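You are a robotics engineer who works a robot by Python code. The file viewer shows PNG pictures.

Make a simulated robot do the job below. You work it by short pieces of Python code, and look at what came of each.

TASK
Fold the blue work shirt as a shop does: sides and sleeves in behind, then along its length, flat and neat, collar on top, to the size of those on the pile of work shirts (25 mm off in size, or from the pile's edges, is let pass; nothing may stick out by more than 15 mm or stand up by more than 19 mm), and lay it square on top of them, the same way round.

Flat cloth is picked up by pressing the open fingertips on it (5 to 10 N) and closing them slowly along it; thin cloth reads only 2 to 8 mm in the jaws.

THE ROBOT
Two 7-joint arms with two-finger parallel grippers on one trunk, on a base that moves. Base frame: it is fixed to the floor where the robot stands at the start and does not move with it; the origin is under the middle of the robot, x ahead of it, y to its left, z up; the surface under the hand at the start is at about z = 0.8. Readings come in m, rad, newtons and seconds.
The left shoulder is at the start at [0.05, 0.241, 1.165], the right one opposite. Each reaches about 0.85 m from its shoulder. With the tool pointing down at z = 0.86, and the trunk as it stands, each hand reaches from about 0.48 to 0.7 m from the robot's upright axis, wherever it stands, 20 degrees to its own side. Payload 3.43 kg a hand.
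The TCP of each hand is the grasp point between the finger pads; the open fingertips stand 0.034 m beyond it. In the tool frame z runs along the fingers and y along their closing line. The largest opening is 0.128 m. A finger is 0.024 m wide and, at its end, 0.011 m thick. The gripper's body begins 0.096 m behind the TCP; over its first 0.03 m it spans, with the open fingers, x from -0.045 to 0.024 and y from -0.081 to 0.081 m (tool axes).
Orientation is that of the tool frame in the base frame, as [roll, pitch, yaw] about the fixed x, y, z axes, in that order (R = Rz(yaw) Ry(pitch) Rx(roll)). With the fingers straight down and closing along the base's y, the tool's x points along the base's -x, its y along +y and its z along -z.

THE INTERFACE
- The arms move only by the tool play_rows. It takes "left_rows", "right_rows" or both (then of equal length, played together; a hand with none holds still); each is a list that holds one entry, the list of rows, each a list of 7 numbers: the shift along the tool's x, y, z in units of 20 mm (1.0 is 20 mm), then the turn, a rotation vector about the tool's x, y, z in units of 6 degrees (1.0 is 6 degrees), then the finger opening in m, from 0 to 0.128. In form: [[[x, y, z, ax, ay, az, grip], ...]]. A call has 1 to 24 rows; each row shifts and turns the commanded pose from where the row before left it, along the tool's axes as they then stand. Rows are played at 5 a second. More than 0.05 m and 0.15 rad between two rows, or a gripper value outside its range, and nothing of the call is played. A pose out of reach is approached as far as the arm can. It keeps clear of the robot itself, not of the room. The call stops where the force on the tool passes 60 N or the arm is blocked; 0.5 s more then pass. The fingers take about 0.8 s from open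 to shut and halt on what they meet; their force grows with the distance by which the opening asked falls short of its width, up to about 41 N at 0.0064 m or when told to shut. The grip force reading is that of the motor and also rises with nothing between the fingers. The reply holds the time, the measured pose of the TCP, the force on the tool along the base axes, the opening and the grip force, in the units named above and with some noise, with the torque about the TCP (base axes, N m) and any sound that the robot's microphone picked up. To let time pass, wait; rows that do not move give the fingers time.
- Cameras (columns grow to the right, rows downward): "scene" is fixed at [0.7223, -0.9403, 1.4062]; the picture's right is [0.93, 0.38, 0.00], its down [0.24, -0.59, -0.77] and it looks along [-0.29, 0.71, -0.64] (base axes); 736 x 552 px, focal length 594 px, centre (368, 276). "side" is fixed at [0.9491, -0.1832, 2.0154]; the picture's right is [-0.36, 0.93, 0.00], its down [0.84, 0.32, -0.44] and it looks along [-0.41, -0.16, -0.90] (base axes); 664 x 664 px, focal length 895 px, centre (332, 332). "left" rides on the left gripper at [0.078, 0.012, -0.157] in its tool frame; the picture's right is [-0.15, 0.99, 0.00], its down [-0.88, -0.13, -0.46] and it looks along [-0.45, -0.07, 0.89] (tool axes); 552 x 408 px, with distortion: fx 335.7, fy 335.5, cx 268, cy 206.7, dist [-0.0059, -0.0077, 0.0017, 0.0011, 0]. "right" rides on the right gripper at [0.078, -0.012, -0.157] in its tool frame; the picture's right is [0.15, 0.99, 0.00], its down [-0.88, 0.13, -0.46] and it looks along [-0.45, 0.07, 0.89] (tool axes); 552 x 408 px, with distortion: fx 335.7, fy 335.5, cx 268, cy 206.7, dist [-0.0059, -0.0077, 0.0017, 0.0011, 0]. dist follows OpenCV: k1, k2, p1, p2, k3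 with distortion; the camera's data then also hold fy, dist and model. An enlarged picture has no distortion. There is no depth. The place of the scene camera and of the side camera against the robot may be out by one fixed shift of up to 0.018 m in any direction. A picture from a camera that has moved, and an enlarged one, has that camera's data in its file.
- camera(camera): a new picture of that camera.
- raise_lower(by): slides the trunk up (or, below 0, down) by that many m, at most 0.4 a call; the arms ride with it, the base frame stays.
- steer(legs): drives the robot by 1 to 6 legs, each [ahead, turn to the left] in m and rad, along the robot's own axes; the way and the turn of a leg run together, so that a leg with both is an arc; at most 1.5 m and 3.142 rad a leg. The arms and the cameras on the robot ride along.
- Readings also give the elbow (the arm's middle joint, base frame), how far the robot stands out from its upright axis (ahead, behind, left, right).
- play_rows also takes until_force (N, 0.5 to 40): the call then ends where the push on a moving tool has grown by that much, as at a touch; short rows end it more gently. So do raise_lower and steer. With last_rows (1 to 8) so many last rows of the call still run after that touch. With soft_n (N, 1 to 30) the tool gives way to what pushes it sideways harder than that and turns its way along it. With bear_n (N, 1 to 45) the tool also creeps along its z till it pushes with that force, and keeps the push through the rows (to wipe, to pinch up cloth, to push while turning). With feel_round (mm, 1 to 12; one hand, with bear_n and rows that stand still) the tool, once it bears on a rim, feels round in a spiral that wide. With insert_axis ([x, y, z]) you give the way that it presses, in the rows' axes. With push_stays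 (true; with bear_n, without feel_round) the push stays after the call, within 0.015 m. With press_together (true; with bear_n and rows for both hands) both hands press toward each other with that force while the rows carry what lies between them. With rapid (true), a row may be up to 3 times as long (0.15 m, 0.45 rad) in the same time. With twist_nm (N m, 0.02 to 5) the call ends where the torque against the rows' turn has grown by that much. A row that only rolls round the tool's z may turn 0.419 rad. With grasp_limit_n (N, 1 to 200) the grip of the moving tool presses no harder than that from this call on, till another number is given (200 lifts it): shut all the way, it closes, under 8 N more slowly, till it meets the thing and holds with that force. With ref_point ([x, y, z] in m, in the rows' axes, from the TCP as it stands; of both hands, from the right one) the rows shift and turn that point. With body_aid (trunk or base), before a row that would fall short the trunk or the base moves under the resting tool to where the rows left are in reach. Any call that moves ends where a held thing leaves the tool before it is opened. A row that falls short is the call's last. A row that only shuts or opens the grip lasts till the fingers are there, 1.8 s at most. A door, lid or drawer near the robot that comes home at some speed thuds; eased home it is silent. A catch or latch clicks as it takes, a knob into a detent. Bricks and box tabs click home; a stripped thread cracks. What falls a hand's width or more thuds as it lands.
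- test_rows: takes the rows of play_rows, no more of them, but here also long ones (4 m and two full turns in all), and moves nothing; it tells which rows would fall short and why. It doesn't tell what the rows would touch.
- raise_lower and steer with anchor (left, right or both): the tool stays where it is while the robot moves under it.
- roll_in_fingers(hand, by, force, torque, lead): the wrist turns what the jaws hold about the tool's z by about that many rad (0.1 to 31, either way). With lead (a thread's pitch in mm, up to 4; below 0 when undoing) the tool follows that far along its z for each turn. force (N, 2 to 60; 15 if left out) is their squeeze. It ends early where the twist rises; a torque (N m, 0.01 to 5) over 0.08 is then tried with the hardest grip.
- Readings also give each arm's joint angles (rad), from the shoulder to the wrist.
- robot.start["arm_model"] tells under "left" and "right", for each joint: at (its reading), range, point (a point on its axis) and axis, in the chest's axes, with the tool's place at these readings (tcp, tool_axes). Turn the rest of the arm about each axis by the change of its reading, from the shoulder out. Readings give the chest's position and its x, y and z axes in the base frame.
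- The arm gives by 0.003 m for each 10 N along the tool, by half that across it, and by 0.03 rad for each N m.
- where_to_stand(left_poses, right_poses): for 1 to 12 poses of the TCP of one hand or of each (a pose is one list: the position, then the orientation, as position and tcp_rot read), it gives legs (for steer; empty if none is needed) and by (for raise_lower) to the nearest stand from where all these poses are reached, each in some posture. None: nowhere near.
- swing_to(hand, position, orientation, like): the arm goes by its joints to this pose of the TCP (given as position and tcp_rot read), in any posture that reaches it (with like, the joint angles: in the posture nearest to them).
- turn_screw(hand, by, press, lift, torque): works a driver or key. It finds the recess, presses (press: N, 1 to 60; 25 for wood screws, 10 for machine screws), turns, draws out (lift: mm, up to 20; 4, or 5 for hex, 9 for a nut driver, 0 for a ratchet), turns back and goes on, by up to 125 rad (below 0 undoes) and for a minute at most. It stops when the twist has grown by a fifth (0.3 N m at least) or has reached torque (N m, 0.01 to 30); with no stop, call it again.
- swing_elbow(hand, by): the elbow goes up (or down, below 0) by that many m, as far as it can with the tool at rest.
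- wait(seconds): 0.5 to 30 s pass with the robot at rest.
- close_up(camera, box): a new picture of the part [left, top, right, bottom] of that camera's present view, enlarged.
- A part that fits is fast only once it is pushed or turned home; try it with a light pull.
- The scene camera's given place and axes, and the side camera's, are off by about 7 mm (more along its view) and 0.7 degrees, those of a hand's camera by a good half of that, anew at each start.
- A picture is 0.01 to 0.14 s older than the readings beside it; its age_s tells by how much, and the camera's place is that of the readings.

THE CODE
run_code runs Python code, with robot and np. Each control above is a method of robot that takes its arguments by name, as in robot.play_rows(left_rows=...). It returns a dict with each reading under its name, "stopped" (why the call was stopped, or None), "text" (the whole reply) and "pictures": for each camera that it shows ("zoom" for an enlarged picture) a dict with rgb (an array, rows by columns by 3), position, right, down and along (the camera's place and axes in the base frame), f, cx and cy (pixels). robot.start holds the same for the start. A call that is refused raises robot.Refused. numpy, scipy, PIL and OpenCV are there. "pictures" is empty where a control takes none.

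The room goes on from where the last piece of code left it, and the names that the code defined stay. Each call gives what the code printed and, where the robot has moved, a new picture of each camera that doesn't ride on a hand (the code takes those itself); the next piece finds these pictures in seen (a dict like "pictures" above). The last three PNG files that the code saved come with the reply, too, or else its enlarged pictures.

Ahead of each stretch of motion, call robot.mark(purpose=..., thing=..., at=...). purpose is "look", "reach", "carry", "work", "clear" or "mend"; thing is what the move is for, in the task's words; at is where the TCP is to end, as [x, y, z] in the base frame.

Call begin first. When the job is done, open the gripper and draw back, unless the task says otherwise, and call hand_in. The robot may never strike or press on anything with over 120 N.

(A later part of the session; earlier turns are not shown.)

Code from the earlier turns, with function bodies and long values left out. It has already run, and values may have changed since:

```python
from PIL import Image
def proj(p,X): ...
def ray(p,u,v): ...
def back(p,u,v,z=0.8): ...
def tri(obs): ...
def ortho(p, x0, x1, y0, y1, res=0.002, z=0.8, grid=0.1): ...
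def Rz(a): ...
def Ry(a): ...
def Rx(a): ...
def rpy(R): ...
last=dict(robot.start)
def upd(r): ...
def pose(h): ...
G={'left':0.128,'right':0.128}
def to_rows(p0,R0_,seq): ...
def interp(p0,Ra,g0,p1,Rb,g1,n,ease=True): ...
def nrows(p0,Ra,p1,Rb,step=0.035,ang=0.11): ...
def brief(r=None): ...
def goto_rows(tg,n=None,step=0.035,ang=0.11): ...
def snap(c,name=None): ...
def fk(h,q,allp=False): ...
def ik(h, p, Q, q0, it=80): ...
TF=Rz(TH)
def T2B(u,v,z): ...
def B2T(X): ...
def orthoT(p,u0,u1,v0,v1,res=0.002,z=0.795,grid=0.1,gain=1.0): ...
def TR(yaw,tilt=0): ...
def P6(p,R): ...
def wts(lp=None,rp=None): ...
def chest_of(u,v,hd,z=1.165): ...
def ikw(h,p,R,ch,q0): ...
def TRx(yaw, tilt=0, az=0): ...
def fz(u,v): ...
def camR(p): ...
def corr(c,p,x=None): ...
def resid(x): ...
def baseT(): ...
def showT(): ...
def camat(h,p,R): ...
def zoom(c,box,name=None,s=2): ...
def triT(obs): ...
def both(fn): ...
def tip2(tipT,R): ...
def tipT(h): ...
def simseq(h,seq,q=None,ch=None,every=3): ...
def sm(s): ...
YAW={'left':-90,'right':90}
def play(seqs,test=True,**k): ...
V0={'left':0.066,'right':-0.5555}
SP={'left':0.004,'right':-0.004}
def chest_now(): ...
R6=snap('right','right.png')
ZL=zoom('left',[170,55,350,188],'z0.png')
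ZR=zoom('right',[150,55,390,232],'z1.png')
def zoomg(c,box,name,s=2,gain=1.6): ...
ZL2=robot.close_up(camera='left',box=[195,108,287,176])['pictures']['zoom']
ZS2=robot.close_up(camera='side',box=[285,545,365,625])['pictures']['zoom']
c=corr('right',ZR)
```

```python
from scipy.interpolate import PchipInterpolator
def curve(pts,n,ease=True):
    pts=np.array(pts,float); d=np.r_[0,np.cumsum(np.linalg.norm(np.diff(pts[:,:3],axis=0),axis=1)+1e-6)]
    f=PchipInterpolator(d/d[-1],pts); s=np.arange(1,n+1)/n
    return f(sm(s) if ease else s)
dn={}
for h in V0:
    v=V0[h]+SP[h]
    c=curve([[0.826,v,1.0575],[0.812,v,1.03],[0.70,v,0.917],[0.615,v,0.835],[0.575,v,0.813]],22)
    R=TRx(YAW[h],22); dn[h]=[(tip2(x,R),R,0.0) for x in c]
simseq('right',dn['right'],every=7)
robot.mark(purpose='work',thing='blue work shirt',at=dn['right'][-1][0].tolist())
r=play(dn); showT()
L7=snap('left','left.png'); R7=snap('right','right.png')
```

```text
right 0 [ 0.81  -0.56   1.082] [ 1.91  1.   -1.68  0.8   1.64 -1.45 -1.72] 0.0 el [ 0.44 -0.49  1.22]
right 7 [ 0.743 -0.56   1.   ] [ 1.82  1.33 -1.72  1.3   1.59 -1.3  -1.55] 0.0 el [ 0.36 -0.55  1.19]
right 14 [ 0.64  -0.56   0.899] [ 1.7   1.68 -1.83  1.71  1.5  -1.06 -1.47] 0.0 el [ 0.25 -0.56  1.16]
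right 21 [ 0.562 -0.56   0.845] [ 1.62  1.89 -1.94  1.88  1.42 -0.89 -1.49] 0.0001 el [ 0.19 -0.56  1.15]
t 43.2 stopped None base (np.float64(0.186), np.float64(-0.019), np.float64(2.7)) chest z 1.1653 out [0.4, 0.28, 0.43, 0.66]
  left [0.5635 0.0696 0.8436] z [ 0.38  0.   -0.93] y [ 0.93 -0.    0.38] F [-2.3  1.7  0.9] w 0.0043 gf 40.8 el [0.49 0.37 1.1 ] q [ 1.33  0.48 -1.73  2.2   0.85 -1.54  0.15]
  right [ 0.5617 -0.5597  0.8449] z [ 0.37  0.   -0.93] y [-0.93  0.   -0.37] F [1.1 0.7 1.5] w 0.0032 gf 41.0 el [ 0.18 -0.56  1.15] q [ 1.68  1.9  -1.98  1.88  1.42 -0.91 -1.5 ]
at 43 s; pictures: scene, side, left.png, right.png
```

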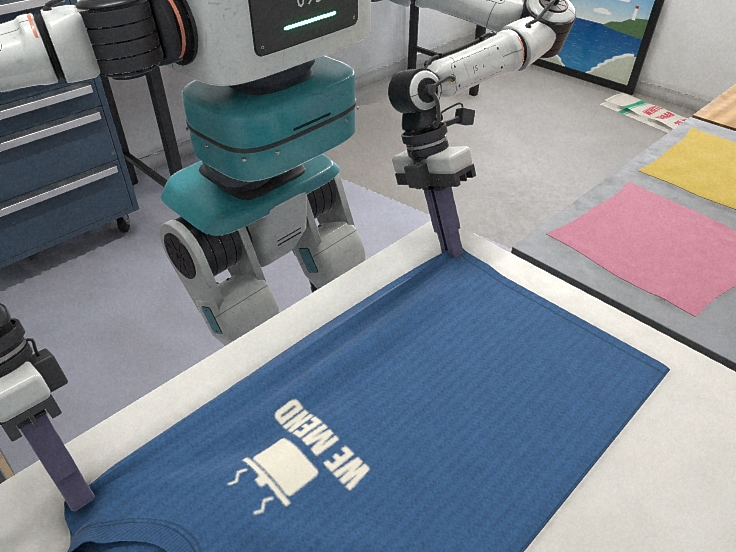

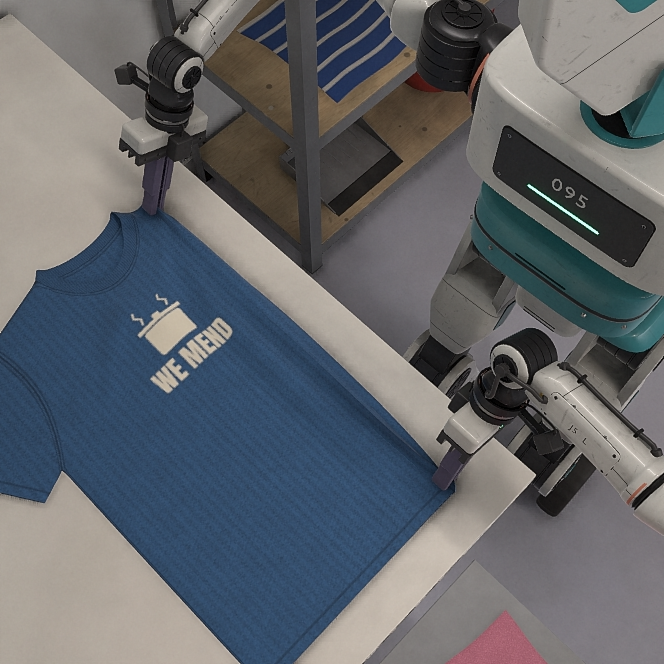

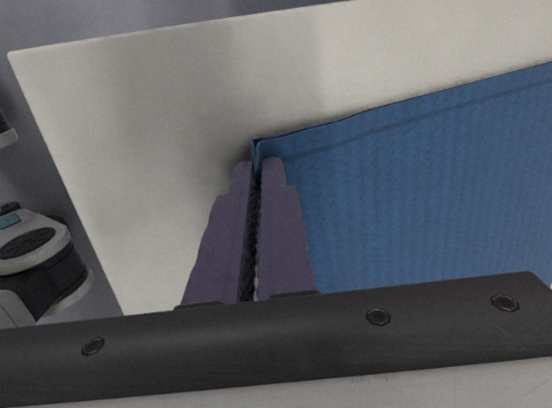

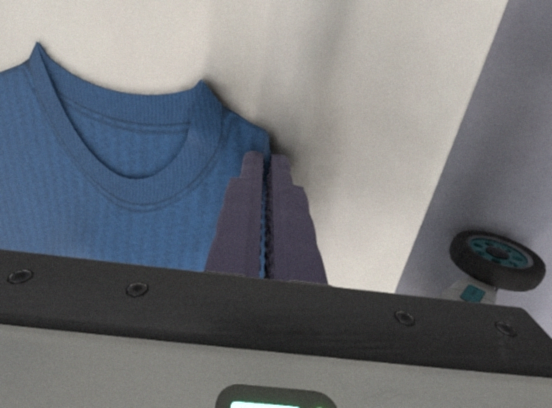

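```python
rel={}
for h in V0:
    v=V0[h]+SP[h]; s_=[]
    for u,z,t,g in [(0.575,0.814,22,0.024),(0.574,0.816,22,0.024),(0.573,0.817,22,0.024),(0.572,0.817,22,0.024),(0.562,0.817,19,0.024),(0.550,0.817,16,0.024),(0.540,0.820,12,0.024),(0.536,0.835,9,0.024),(0.542,0.86,6,0.03),(0.56,0.89,3,0.045),(0.585,0.915,0,0.056),(0.605,0.925,0,0.056)]:
        R=TRx(YAW[h],t); s_.append((tip2([u,v,z],R),R,g))
    rel[h]=s_
simseq('right',rel['right'],every=2)
robot.mark(purpose='clear',thing='blue work shirt',at=rel['right'][-1][0].tolist())
r=play(rel); showT()
L8=snap('left','left.png'); R8=snap('right','right.png')
sd=snap('side'); Image.fromarray(orthoT(corr('side',sd),0.45,1.15,-0.7,0.2,0.001,0.805,0.05,1.4)).save('o1.png')
```

```text
right 0 [ 0.562 -0.56   0.846] [ 1.68  1.9  -1.97  1.88  1.41 -0.91 -1.49] 0.0 el [ 0.19 -0.56  1.15]
right 2 [ 0.56  -0.56   0.849] [ 1.68  1.91 -1.96  1.89  1.41 -0.92 -1.5 ] 0.0 el [ 0.18 -0.56  1.15]
right 4 [ 0.551 -0.56   0.849] [ 1.67  1.9  -1.94  1.89  1.43 -0.99 -1.5 ] 0.0 el [ 0.18 -0.56  1.15]
right 6 [ 0.533 -0.56   0.853] [ 1.66  1.88 -1.9   1.88  1.46 -1.14 -1.5 ] 0.0 el [ 0.19 -0.56  1.15]
right 8 [ 0.538 -0.56   0.894] [ 1.69  1.81 -1.78  1.83  1.51 -1.38 -1.49] 0.0 el [ 0.21 -0.56  1.16]
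right 10 [ 0.585 -0.56   0.949] [ 1.74  1.58 -1.67  1.6   1.57 -1.63 -1.49] 0.0 el [ 0.28 -0.56  1.17]
right 11 [ 0.605 -0.56   0.959] [ 1.75  1.51 -1.66  1.53  1.58 -1.65 -1.5 ] 0.0 el [ 0.31 -0.56  1.17]
t 46.1 stopped None base (np.float64(0.186), np.float64(-0.019), np.float64(2.7)) chest z 1.1643 out [0.49, 0.28, 0.41, 0.66]
  left [0.6046 0.071  0.9587] z [ 0. -0. -1.] y [1. 0. 0.] F [-4.8  2.4 -1.5] w 0.0563 gf 0.0 el [0.51 0.35 1.16] q [ 1.53  0.44 -1.43  1.8   1.57 -1.7  -0.26]
  right [ 0.6051 -0.5596  0.9592] z [-0.  0. -1.] y [-1.  0.  0.] F [-0.8  1.2 -0.6] w 0.0562 gf 0.1 el [ 0.31 -0.56  1.17] q [ 1.69  1.51 -1.6   1.52  1.58 -1.66 -1.5 ]
at 46 s; pictures: scene, side, left.png, right.png, o1.png
```

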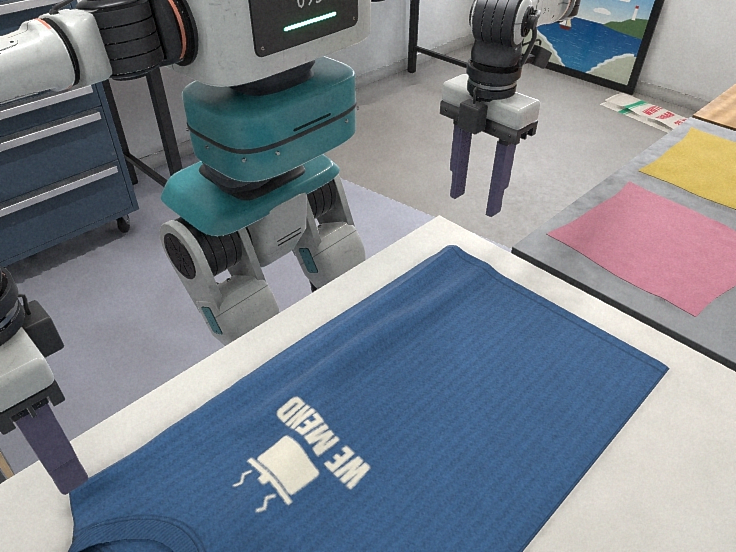

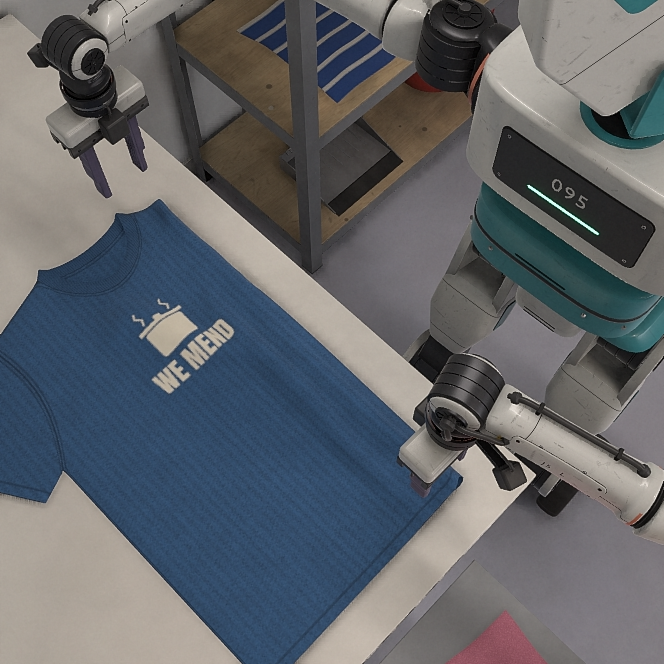

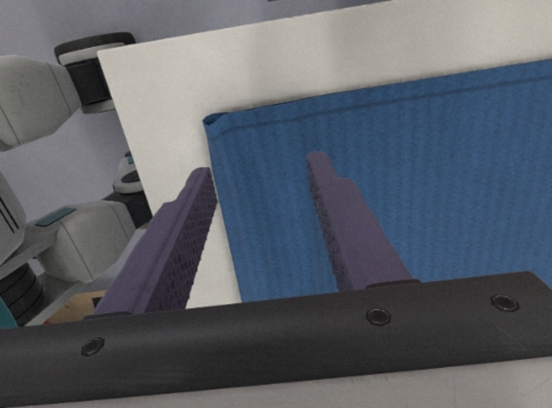

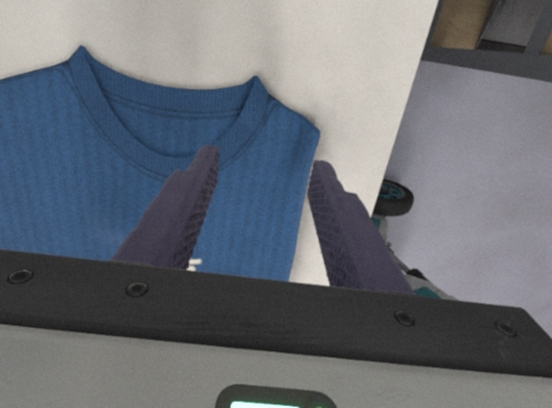

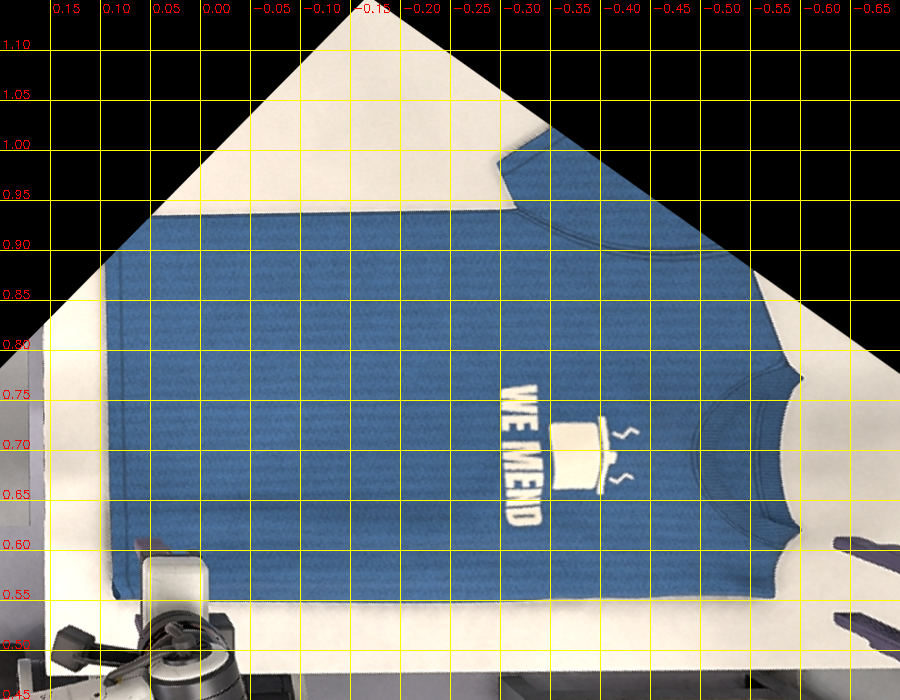

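```python
zoomg('left',[185,85,345,203],'z0.png',gain=1.3); zoomg('side',[370,420,490,540],'z1.png',1.3,gain=1.3); zoomg('scene',[30,225,520,552],'z2.png',1.4,gain=1.1)
print(B2T(back(corr('left',L8),204,119,0.806)),B2T(back(corr('left',L8),550,59,0.802)),B2T(back(corr('scene',snap('scene')),669,369,0.802)))
for uv,z in [((81,45),0.802),((256,75),0.808),((320,131),0.807),((290,281),0.807),((0,86),0.802)]: print(uv,B2T(back(corr('right',R8),*uv,z)).round(4))
```

```text
[0.55296792 0.08713894 0.806     ] [0.85459269 0.09546782 0.802     ] [0.93123561 0.08853738 0.802     ]
(81, 45) [ 0.7694 -0.6061  0.802 ]
(256, 75) [ 0.6181 -0.6031  0.808 ]
(320, 131) [ 0.5529 -0.5626  0.807 ]
(290, 281) [ 0.5506 -0.3841  0.807 ]
(0, 86) [ 0.8463 -0.5623  0.802 ]
at 46 s; pictures: z0.png, z1.png, z2.png
```

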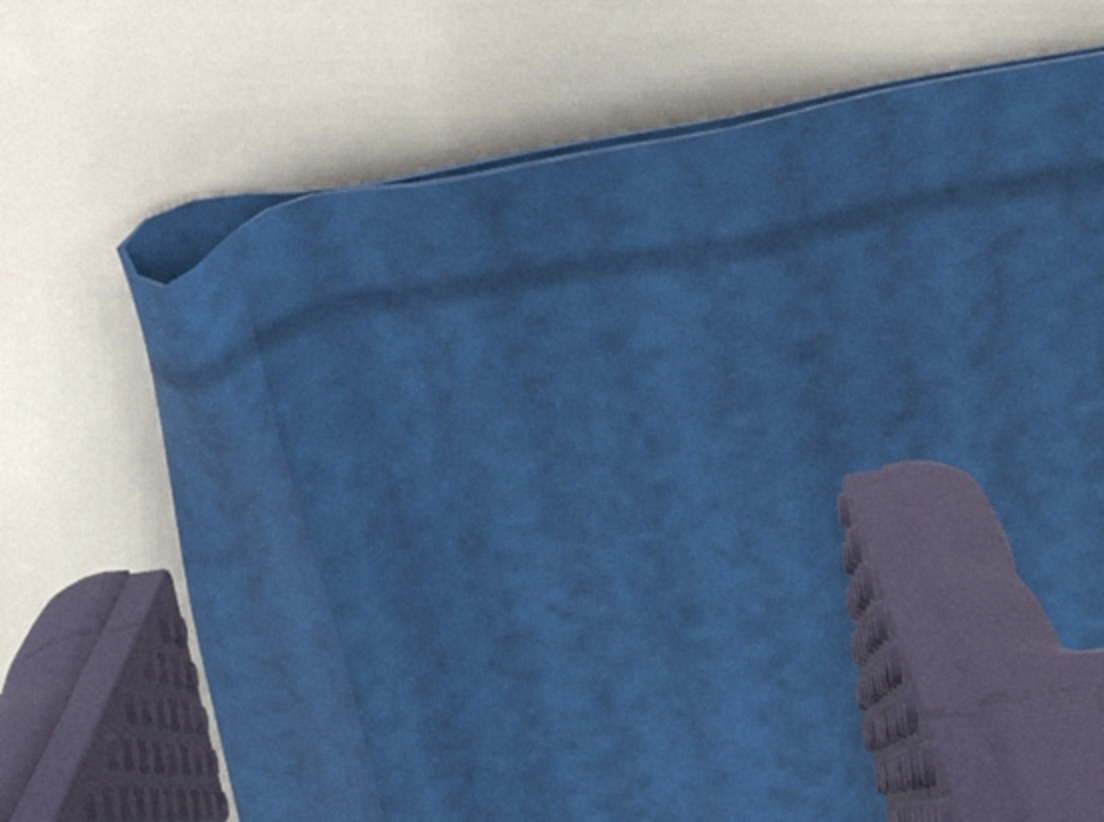

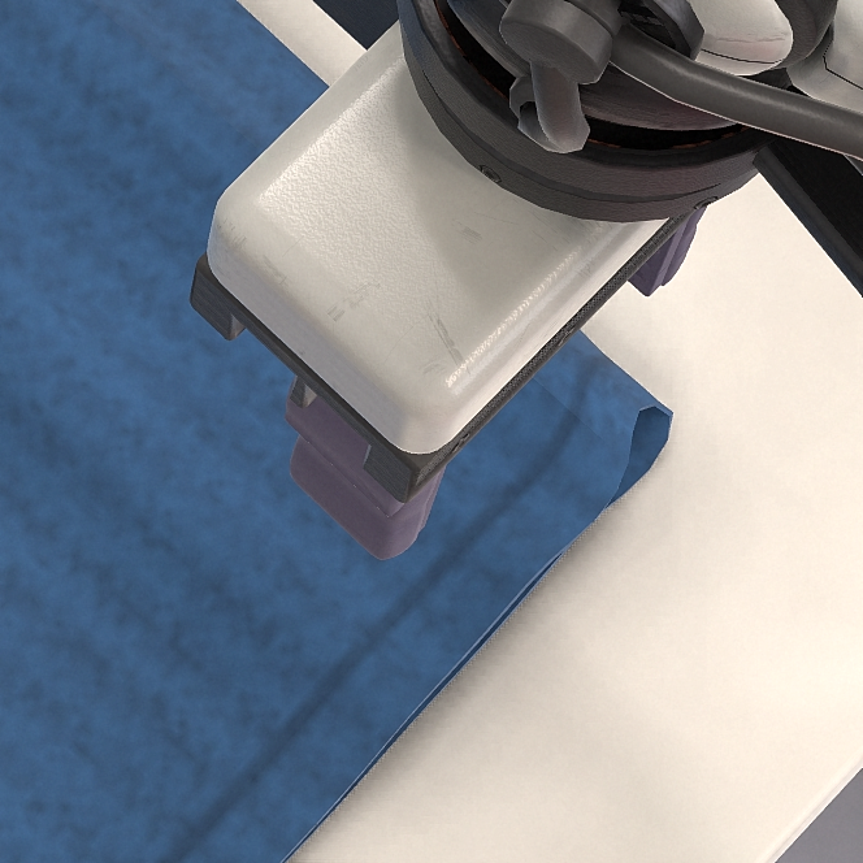

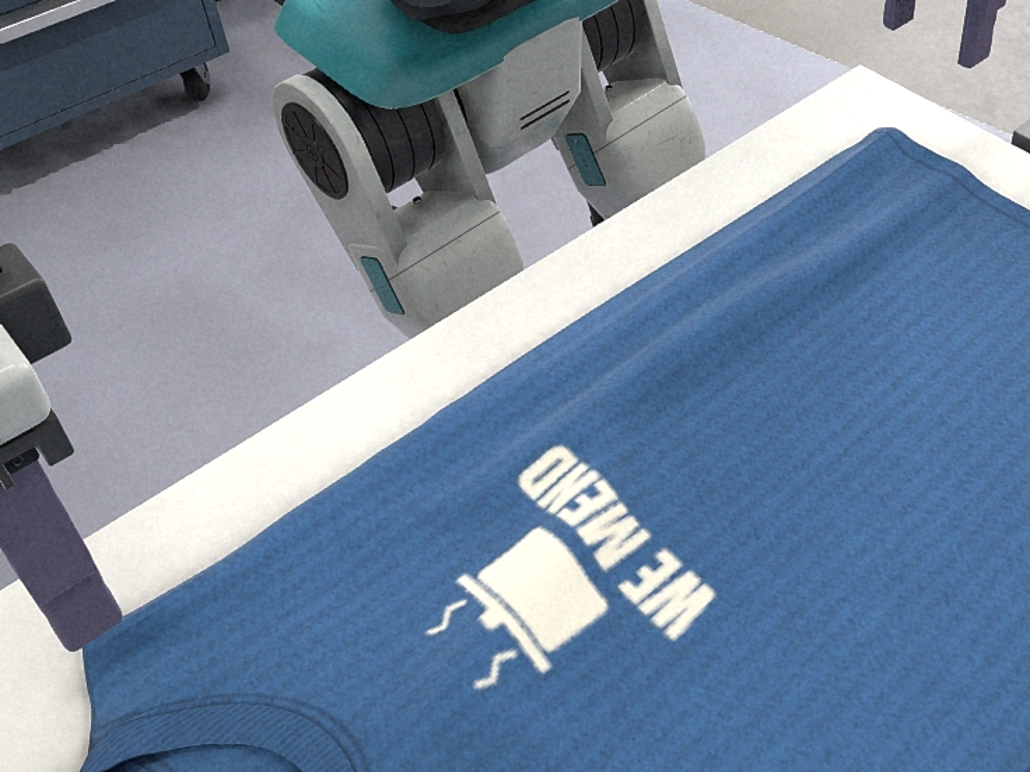

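```python
ZB1=zoom('scene',[130,30,410,340],'z0.png',1.5); ZB2=zoom('side',[400,130,664,394],'z1.png',1.5)
print(ZB1['rgb'].shape,ZB2['rgb'].shape)
```

```text
(552, 736, 3) (664, 664, 3)
at 46 s; pictures: z0.png, z1.png
```

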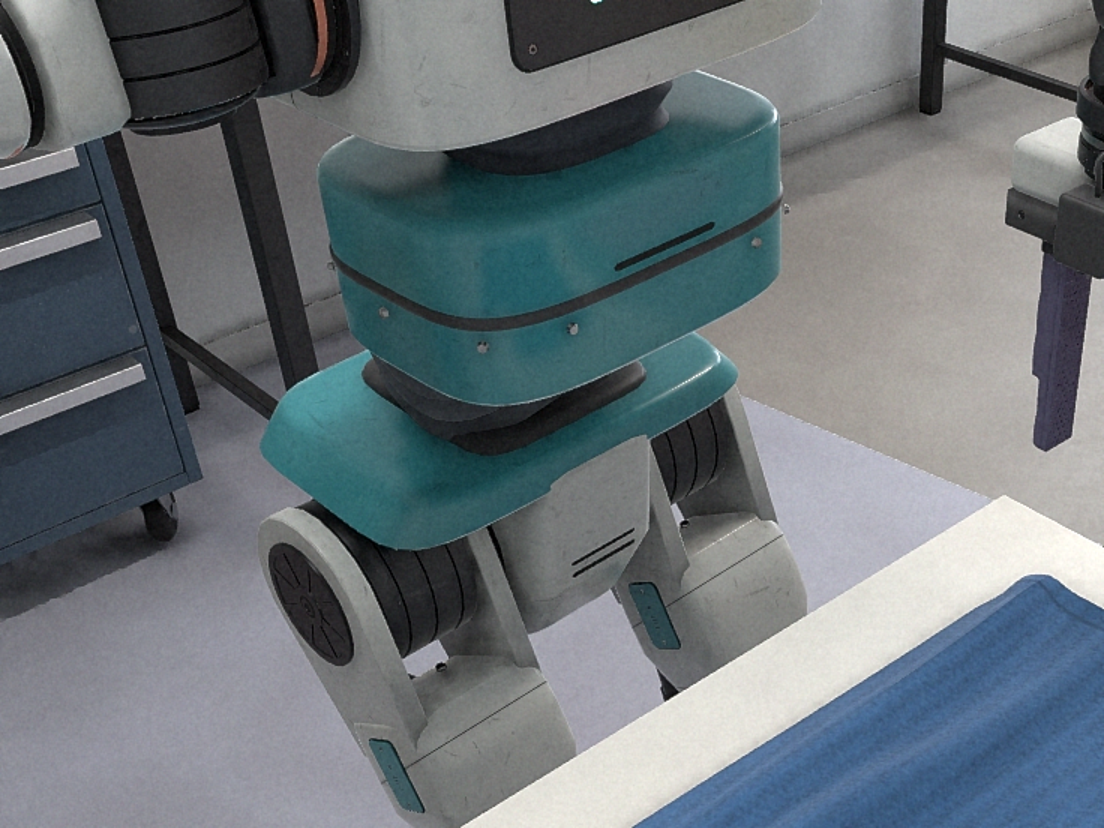

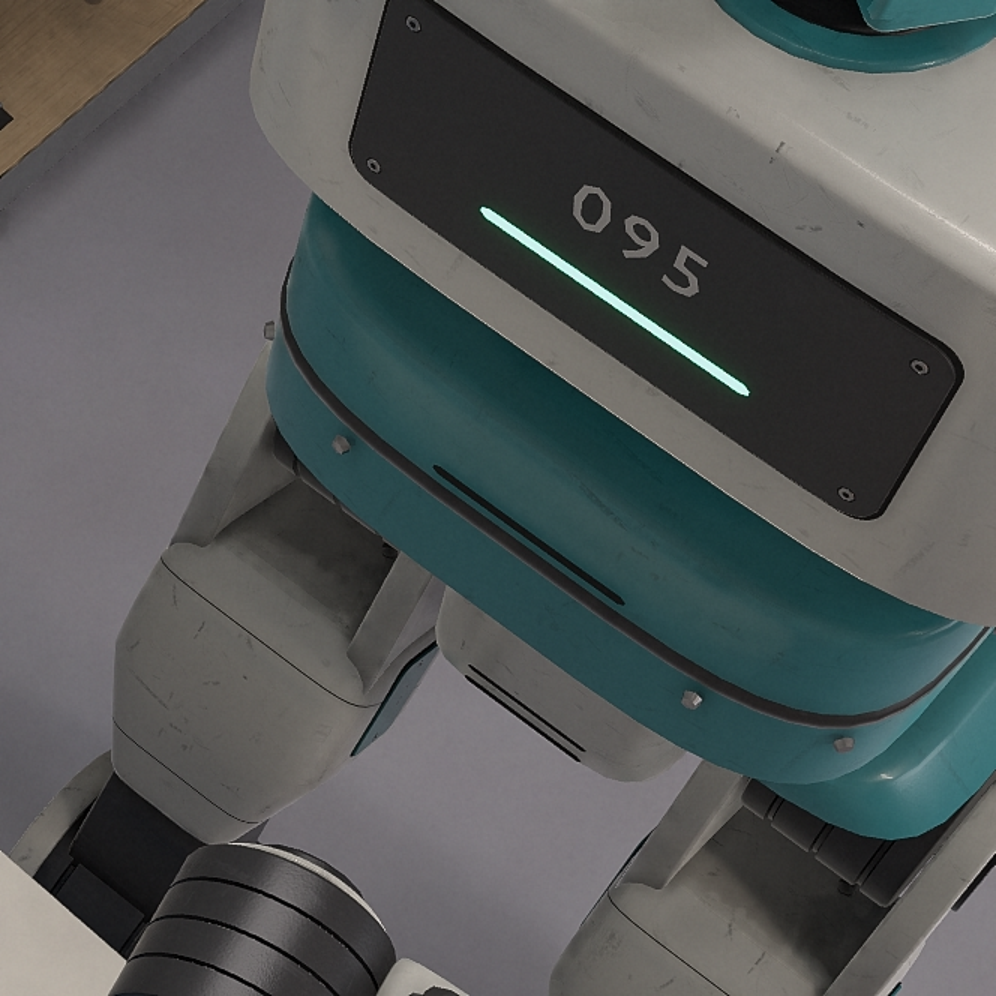

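```python
b=baseT()
def inrob(XT): return (Rz(-b[2])@(np.asarray(XT)-[b[0],b[1],0])).round(3)
for n,a,c in [('waist screw R',(572,329),(340,444)),('waist screw L',(756,243),(691,700)),('waist corner R',(483,347),(268,330)),('waist corner L',(786,209),(843,744)),
              ('chest screw',(532,49),(373,165)),('pelvis slot R',(573,576),(465,677)),('pelvis slot L',(634,543),(579,762)),('thigh R seam inner',(545,683),(375,706))]:
    X,res=triT([('scene',ZB1,a[0]/1.5,a[1]/1.5),('side',ZB2,c[0]/1.5,c[1]/1.5)]); print(n,inrob(X),res)
def onplane(p,u,v,ax,val):
    o=inrob(B2T(p['position'])); d=Rz(-b[2])@B2T(ray(p,u,v)); t=(val-o[ax])/d[ax]; return (o+t*d).round(3)
c=corr('scene',ZB1)
for y in(-0.17,-0.19,-0.21): print(y,'hip axle',onplane(c,310/1.5,603/1.5,1,y),'plate rear',onplane(c,262/1.5,450/1.5,1,y),'plate front',onplane(c,385/1.5,548/1.5,1,y))
print('waist bottom',onplane(c,500/1.5,405/1.5,1,-0.115),onplane(c,640/1.5,360/1.5,0,0.105),'waist rear',onplane(c,318/1.5,175/1.5,1,-0.125), 'chest rear',onplane(c,280/1.5,100/1.5,1,-0.15))
print('plate front top',onplane(c,650/1.5,432/1.5,1,0.05),onplane(c,552/1.5,482/1.5,1,-0.05))
```

```text
waist screw R [ 0.141 -0.077  0.96 ] [[-0.6, -0.4], [-0.2, 1.0]]
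waist screw L [0.139 0.078 0.96 ] [[-0.1, -0.1], [-0.1, 0.1]]
waist corner R [ 0.121 -0.127  0.961] [[-0.8, -0.6], [-0.2, 1.3]]
waist corner L [0.117 0.128 0.96 ] [[-0.3, -0.3], [-0.2, 0.6]]
chest screw [ 0.151 -0.09   1.129] [[-1.1, -0.8], [-0.2, 1.9]]
pelvis slot R [ 0.045 -0.03   0.703] [[0.1, -0.0], [-0.0, -0.3]]
pelvis slot L [0.043 0.031 0.7  ] [[-0.1, -0.1], [-0.1, 0.0]]
thigh R seam inner [ 0.04  -0.066  0.619] [[-0.5, -0.3], [-0.2, 0.7]]
-0.17 hip axle [-0.095 -0.17   0.683] plate rear [-0.107 -0.17   0.812] plate front [ 0.037 -0.17   0.799]
-0.19 hip axle [-0.051 -0.19   0.718] plate rear [-0.062 -0.19   0.841] plate front [ 0.074 -0.19   0.828]
-0.21 hip axle [-0.007 -0.21   0.752] plate rear [-0.017 -0.21   0.869] plate front [ 0.112 -0.21   0.857]
waist bottom [ 0.112 -0.115  0.913] [0.105 0.002 0.893] waist rear [-0.029 -0.125  1.02 ] chest rear [-0.008 -0.15   1.078]
plate front top [0.051 0.05  0.793] [ 0.063 -0.05   0.804]
at 46 s; pictures: none, as the robot has not moved
```

```python
V2={'left':0.072,'right':-0.545}
for st in [(0.30,-0.07,0)]:
    ch=chest_of(*st)
    for h in V2:
        s_=[]
        for u,z,t in [(0.834,0.92,0),(0.834,0.8025,0),(0.806,0.8025,0),(0.73,0.88,0),(0.65,0.96,0),(0.575,1.045,0),(0.65,0.96,-5),(0.73,0.88,-10),(0.806,0.815,-15),(0.84,0.82,-6)]:
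            R=TRx(YAW[h],t); s_.append((tip2([u,V2[h],z],R),R,0))
        simseq(h,s_,ch=ch,every=1)
```

```text
left 0 [0.834 0.072 0.954] [ 1.54  0.47 -1.44  1.39  1.52 -1.68 -0.66] 0.0 el [0.63 0.29 1.16]
left 1 [0.834 0.072 0.837] [ 1.36  0.46 -1.53  1.34  1.39 -1.48 -0.68] 0.0 el [0.63 0.29 1.1 ]
left 2 [0.806 0.072 0.837] [ 1.35  0.52 -1.53  1.49  1.38 -1.48 -0.6 ] 0.0 el [0.62 0.31 1.1 ]
left 3 [0.73  0.072 0.914] [ 1.45  0.66 -1.47  1.88  1.48 -1.63 -0.36] 0.0 el [0.61 0.35 1.14]
left 4 [0.65  0.072 0.994] [ 1.58  0.72 -1.34  2.16  1.7  -1.76 -0.12] 0.0 el [0.6  0.36 1.17]
left 5 [0.575 0.072 1.079] [ 1.77  0.7  -1.16  2.29  2.05 -1.86  0.12] 0.0 el [0.59 0.36 1.22]
left 6 [0.653 0.072 0.994] [ 1.53  0.7  -1.31  2.08  1.75 -1.81 -0.17] 0.0 el [0.6  0.36 1.16]
left 7 [0.736 0.072 0.913] [ 1.4   0.58 -1.41  1.67  1.59 -1.74 -0.48] 0.0 el [0.62 0.33 1.12]
left 8 [0.815 0.072 0.848] [ 1.35  0.35 -1.46  1.09  1.55 -1.69 -0.83] 0.0002 el [0.64 0.26 1.1 ]
left 9 [0.844 0.072 0.854] [ 1.37  0.38 -1.47  1.15  1.46 -1.59 -0.8 ] 0.0 el [0.64 0.27 1.11]
right 0 [ 0.834 -0.545  0.954] [ 1.65  1.   -1.63  1.12  1.6  -1.6  -1.45] 0.0002 el [ 0.53 -0.56  1.18]
right 1 [ 0.834 -0.545  0.837] [ 1.44  0.97 -1.67  1.07  1.6  -1.35 -1.47] 0.0 el [ 0.54 -0.55  1.14]
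right 2 [ 0.806 -0.545  0.837] [ 1.44  1.07 -1.68  1.23  1.58 -1.34 -1.4 ] 0.0 el [ 0.51 -0.57  1.14]
right 3 [ 0.73  -0.545  0.914] [ 1.59  1.35 -1.64  1.64  1.57 -1.52 -1.29] 0.0 el [ 0.44 -0.61  1.17]
right 4 [ 0.65  -0.545  0.994] [ 1.75  1.58 -1.54  1.91  1.64 -1.77 -1.24] 0.0 el [ 0.37 -0.62  1.17]
right 5 [ 0.575 -0.545  1.079] [ 1.32  1.76 -0.83  2.02  1.85 -1.99 -1.23] 0.0001 el [ 0.31 -0.62  1.19]
right 6 [ 0.653 -0.545  0.994] [ 1.2   1.5  -0.97  1.83  1.63 -1.88 -1.24] 0.0 el [ 0.39 -0.62  1.16]
right 7 [ 0.736 -0.545  0.913] [ 1.15  1.16 -1.05  1.43  1.43 -1.85 -1.35] 0.0 el [ 0.48 -0.59  1.12]
right 8 [ 0.815 -0.545  0.848] [ 1.24  0.76 -1.15  0.75  1.26 -1.79 -1.62] 0.0 el [ 0.58 -0.51  1.1 ]
right 9 [ 0.844 -0.545  0.854] [ 1.23  0.8  -1.11  0.84  1.25 -1.67 -1.59] 0.0 el [ 0.57 -0.52  1.1 ]
at 46 s; pictures: none, as the robot has not moved
```

```python
def rob2B(x,y,z):
    b=baseT(); return TF@(Rz(b[2])@np.array([x,y,z])+[b[0],b[1],0])
hd=baseT()[2]
robot.mark(purpose='reach',thing='blue work shirt',at=T2B(0.834,-0.545,0.86).tolist())
r=upd(robot.play_rows(**goto_rows({'left':(rob2B(0.53,0.14,0.95),TR(-90+hd),0.056),'right':(rob2B(0.555,-0.40,0.95),TR(90+hd),0.056)})))
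print(inrob(B2T(last['right_elbow'])),last['stands out'])
r=upd(robot.steer(legs=[[0,-0.49],[0.085,0],[0.045,0.443]])); showT()
r=upd(robot.play_rows(**goto_rows({h:(T2B(0.834,V2[h],0.865),TR(YAW[h]),0.056) for h in V2}))); showT()
L9=snap('left','left.png'); R9=snap('right','right.png')
Image.fromarray(np.hstack([orthoT(corr('left',L9),0.66,0.98,-0.08,0.16,0.0005,0.802,0.02,1.3),orthoT(corr('right',R9),0.66,0.98,-0.66,-0.42,0.0005,0.802,0.02,1.3)])).save('o1.png')
```

```text
[ 0.261 -0.468  1.186] [0.62, 0.28, 0.43, 0.53]
t 52.2 stopped None base (np.float64(0.304), np.float64(-0.062), np.float64(-0.0)) chest z 1.165 out [0.62, 0.28, 0.43, 0.53]
  left [0.8347 0.0738 0.95  ] z [-0. -0. -1.] y [ 1.  0. -0.] F [-1.7  1.6  0.3] w 0.0563 gf 0.0 el [0.64 0.3  1.16] q [ 1.54  0.47 -1.45  1.41  1.52 -1.67 -0.63]
  right [ 0.8572 -0.4661  0.9494] z [-0. -0. -1.] y [-1.  0.  0.] F [-0.9  0.9  0.4] w 0.0562 gf 0.1 el [ 0.56 -0.53  1.19] q [ 1.68  0.9  -1.69  1.2   1.64 -1.57 -1.28]
t 53.4 stopped None base (np.float64(0.304), np.float64(-0.062), np.float64(-0.0)) chest z 1.165 out [0.59, 0.28, 0.42, 0.58]
  left [0.834  0.0717 0.8648] z [-0.  0. -1.] y [ 1.  0. -0.] F [-4.   0.9  1.3] w 0.0563 gf 0.1 el [0.64 0.3  1.12] q [ 1.39  0.46 -1.5   1.39  1.42 -1.53 -0.64]
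  right [ 0.8342 -0.5448  0.8646] z [-0. -0. -1.] y [-1.  0.  0.] F [-0.5 -0.6  0. ] w 0.0562 gf 0.1 el [ 0.54 -0.56  1.15] q [ 1.51  1.01 -1.69  1.12  1.61 -1.4  -1.47]
at 53 s; pictures: scene, side, left.png, right.png, o1.png
```

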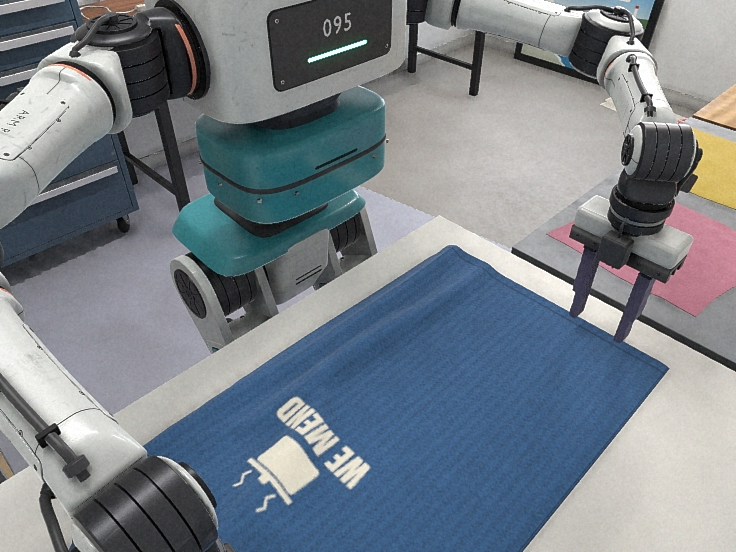

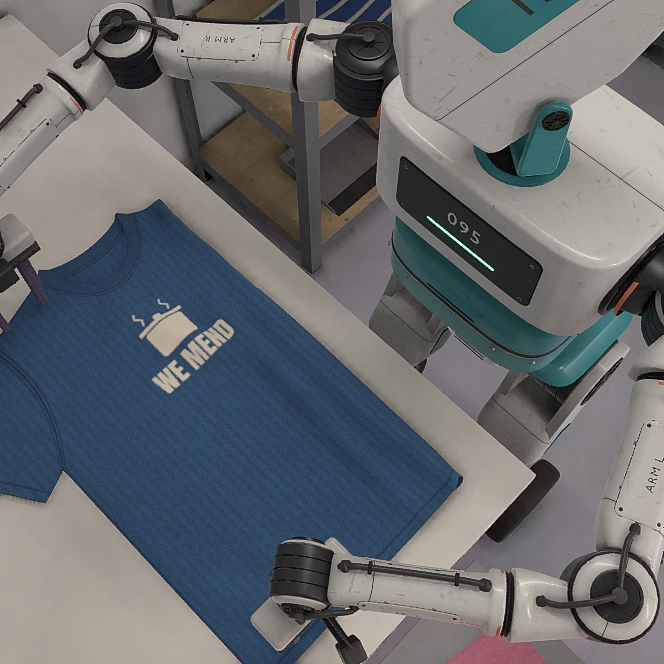

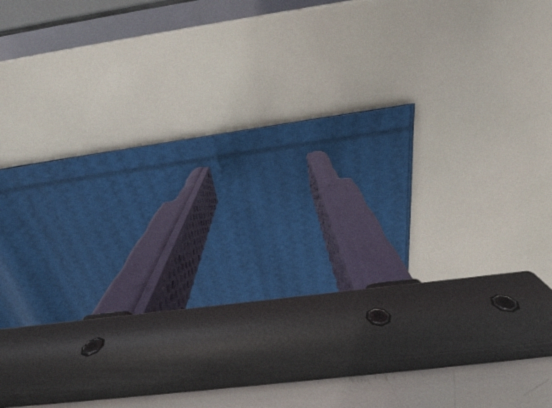

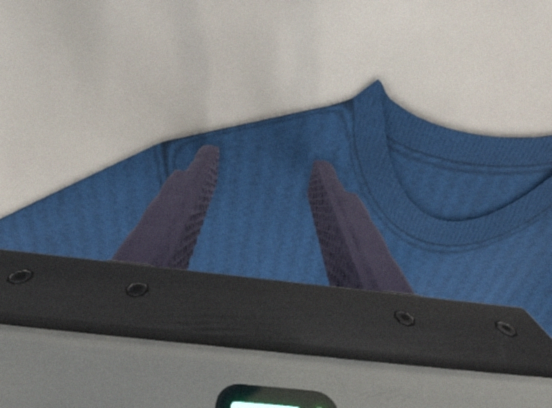

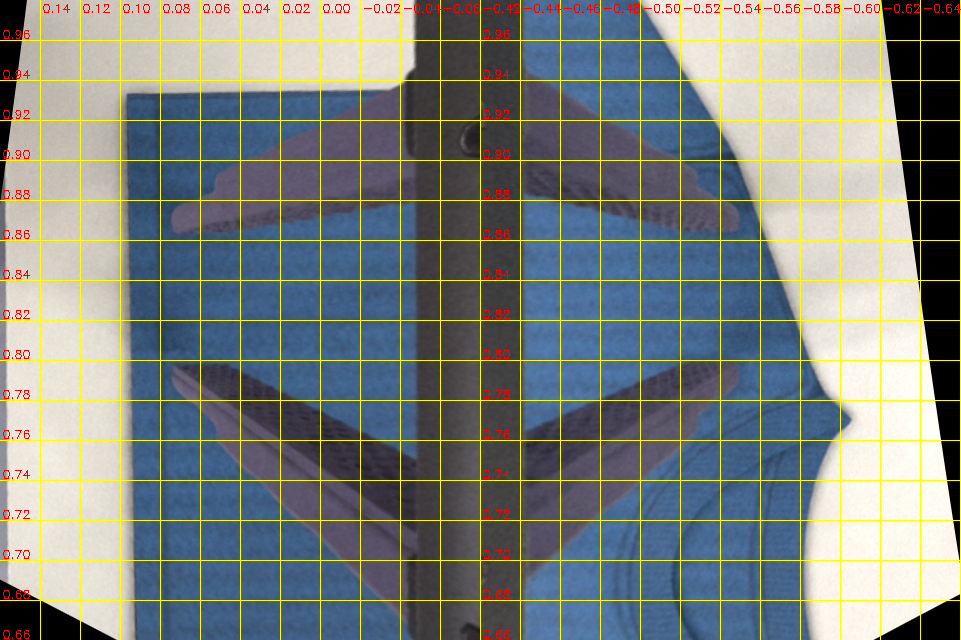

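```python
V2={'left':0.073,'right':-0.546}
robot.mark(purpose='reach',thing='blue work shirt',at=T2B(0.808,-0.546,0.836).tolist())
r=upd(robot.play_rows(**goto_rows({h:(T2B(0.834,V2[h],0.838),TR(YAW[h]),0.056) for h in V2},n=3)))
def pinch_rows(g0,sy,step=0.004,pre=5):
    rows=[[0,0,0,0,0,0,g0]]*pre; g=g0
    while g-step>0.0115:
        g-=step; rows.append([0,sy*step/2/0.02,0,0,0,0,round(g,4)])
    rows+=[[0,sy*(g-0.005)/2/0.02,0,0,0,0,0.0],[0,0,0,0,0,0,0.0],[0,0,0,0,0,0,0.0]]
    return rows
r=upd(robot.play_rows(left_rows=[pinch_rows(0.056,-1)],right_rows=[pinch_rows(0.056,1)],bear_n=7)); G['left']=G['right']=0.0; showT()
zoomg('left',[190,95,350,213],'z0.png',gain=1.3); zoomg('right',[170,75,370,223],'z1.png',gain=1.3)
```

```text
t 58.4 stopped None base (np.float64(0.304), np.float64(-0.062), np.float64(-0.0)) chest z 1.165 out [0.57, 0.28, 0.44, 0.59]
  left [0.8096 0.0733 0.8368] z [ 0.01 -0.   -1.  ] y [ 1.   -0.    0.01] F [1.1 2.2 6.5] w 0.0041 gf 11.5 el [0.63 0.31 1.1 ] q [ 1.33  0.51 -1.52  1.5   1.36 -1.49 -0.58]
  right [ 0.8099 -0.5455  0.8366] z [ 0.01  0.01 -1.  ] y [-1.    0.   -0.01] F [1.9 0.5 7.1] w 0.0047 gf 12.6 el [ 0.52 -0.57  1.14] q [ 1.44  1.09 -1.68  1.22  1.6  -1.33 -1.43]
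at 58 s; pictures: scene, side, z0.png, z1.png
```

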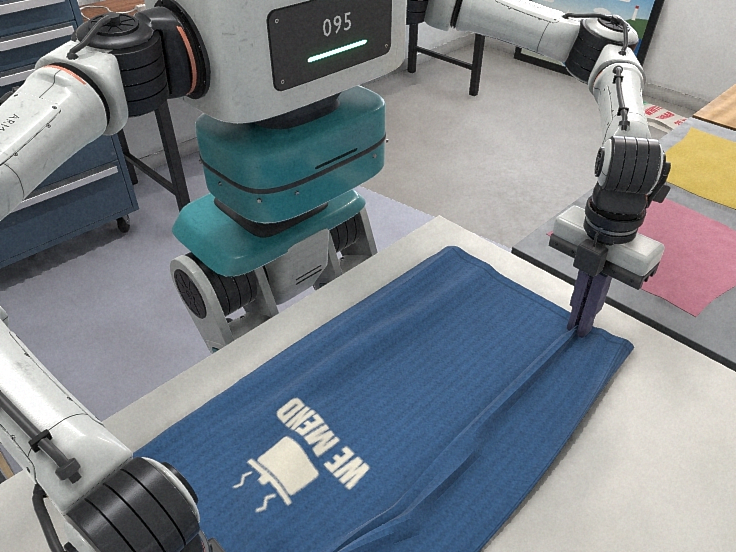

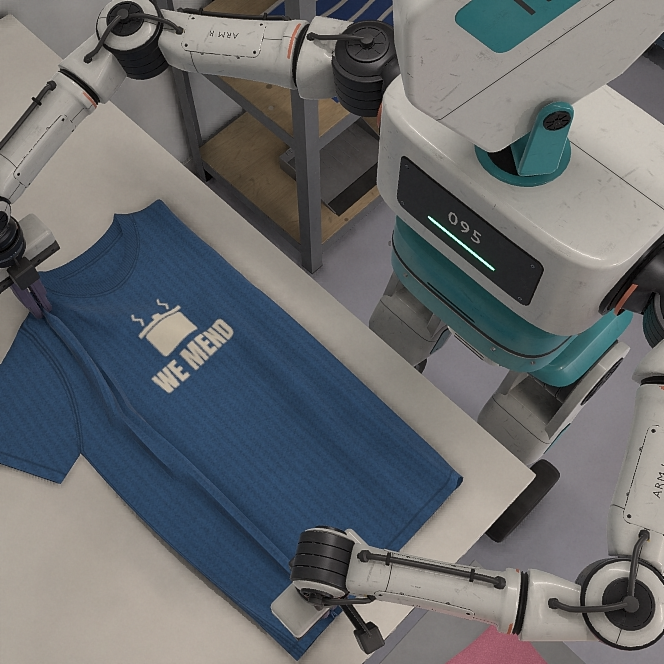

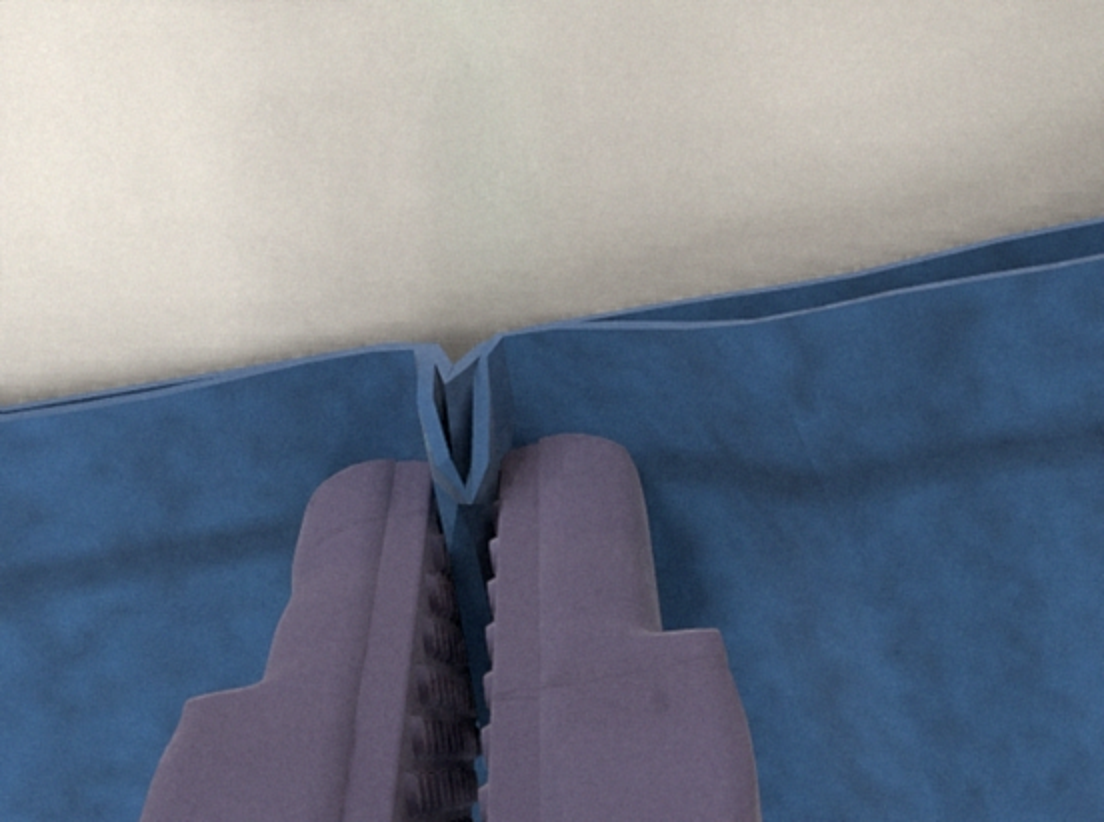

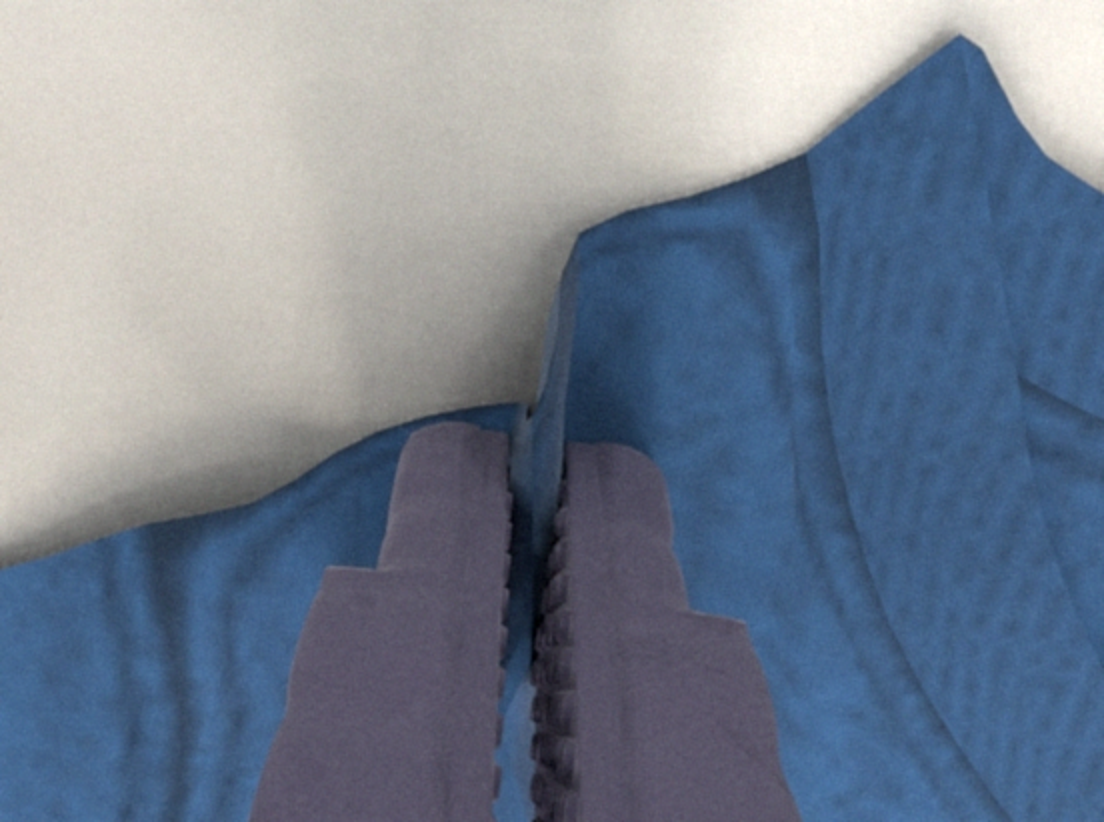

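```python
up={}
for h in V2:
    v=V2[h]
    c=curve([[0.8096,v,0.8025,0],[0.802,v+SP[h]*0.5,0.822,0],[0.735,v+SP[h],0.905,3]],9)
    up[h]=[(*pose(h),0.0)]+[(tip2(x[:3],TRx(YAW[h],x[3])),TRx(YAW[h],x[3]),0.0) for x in c]
robot.mark(purpose='work',thing='blue work shirt',at=T2B(0.57,-0.55,1.08).tolist())
r=play(up); showT()
zoomg('left',[170,70,370,218],'z0.png',gain=1.3); snap('right','right.png')
```

```text
t 61.0 stopped None base (np.float64(0.304), np.float64(-0.062), np.float64(-0.0)) chest z 1.165 out [0.49, 0.28, 0.48, 0.6]
  left [0.7335 0.0774 0.9353] z [ 0.04 -0.01 -1.  ] y [ 1.   -0.    0.04] F [-2.2 -0.2 -0.7] w 0.0041 gf 11.9 el [0.61 0.36 1.14] q [ 1.45  0.67 -1.4   1.93  1.47 -1.67 -0.32]
  right [ 0.7325 -0.5504  0.9356] z [ 0.05 -0.   -1.  ] y [-1.    0.   -0.05] F [-0.6  1.1 -0.4] w 0.0047 gf 12.1 el [ 0.43 -0.61  1.17] q [ 1.59  1.41 -1.57  1.66  1.56 -1.54 -1.32]
at 61 s; pictures: scene, side, z0.png, right.png
```

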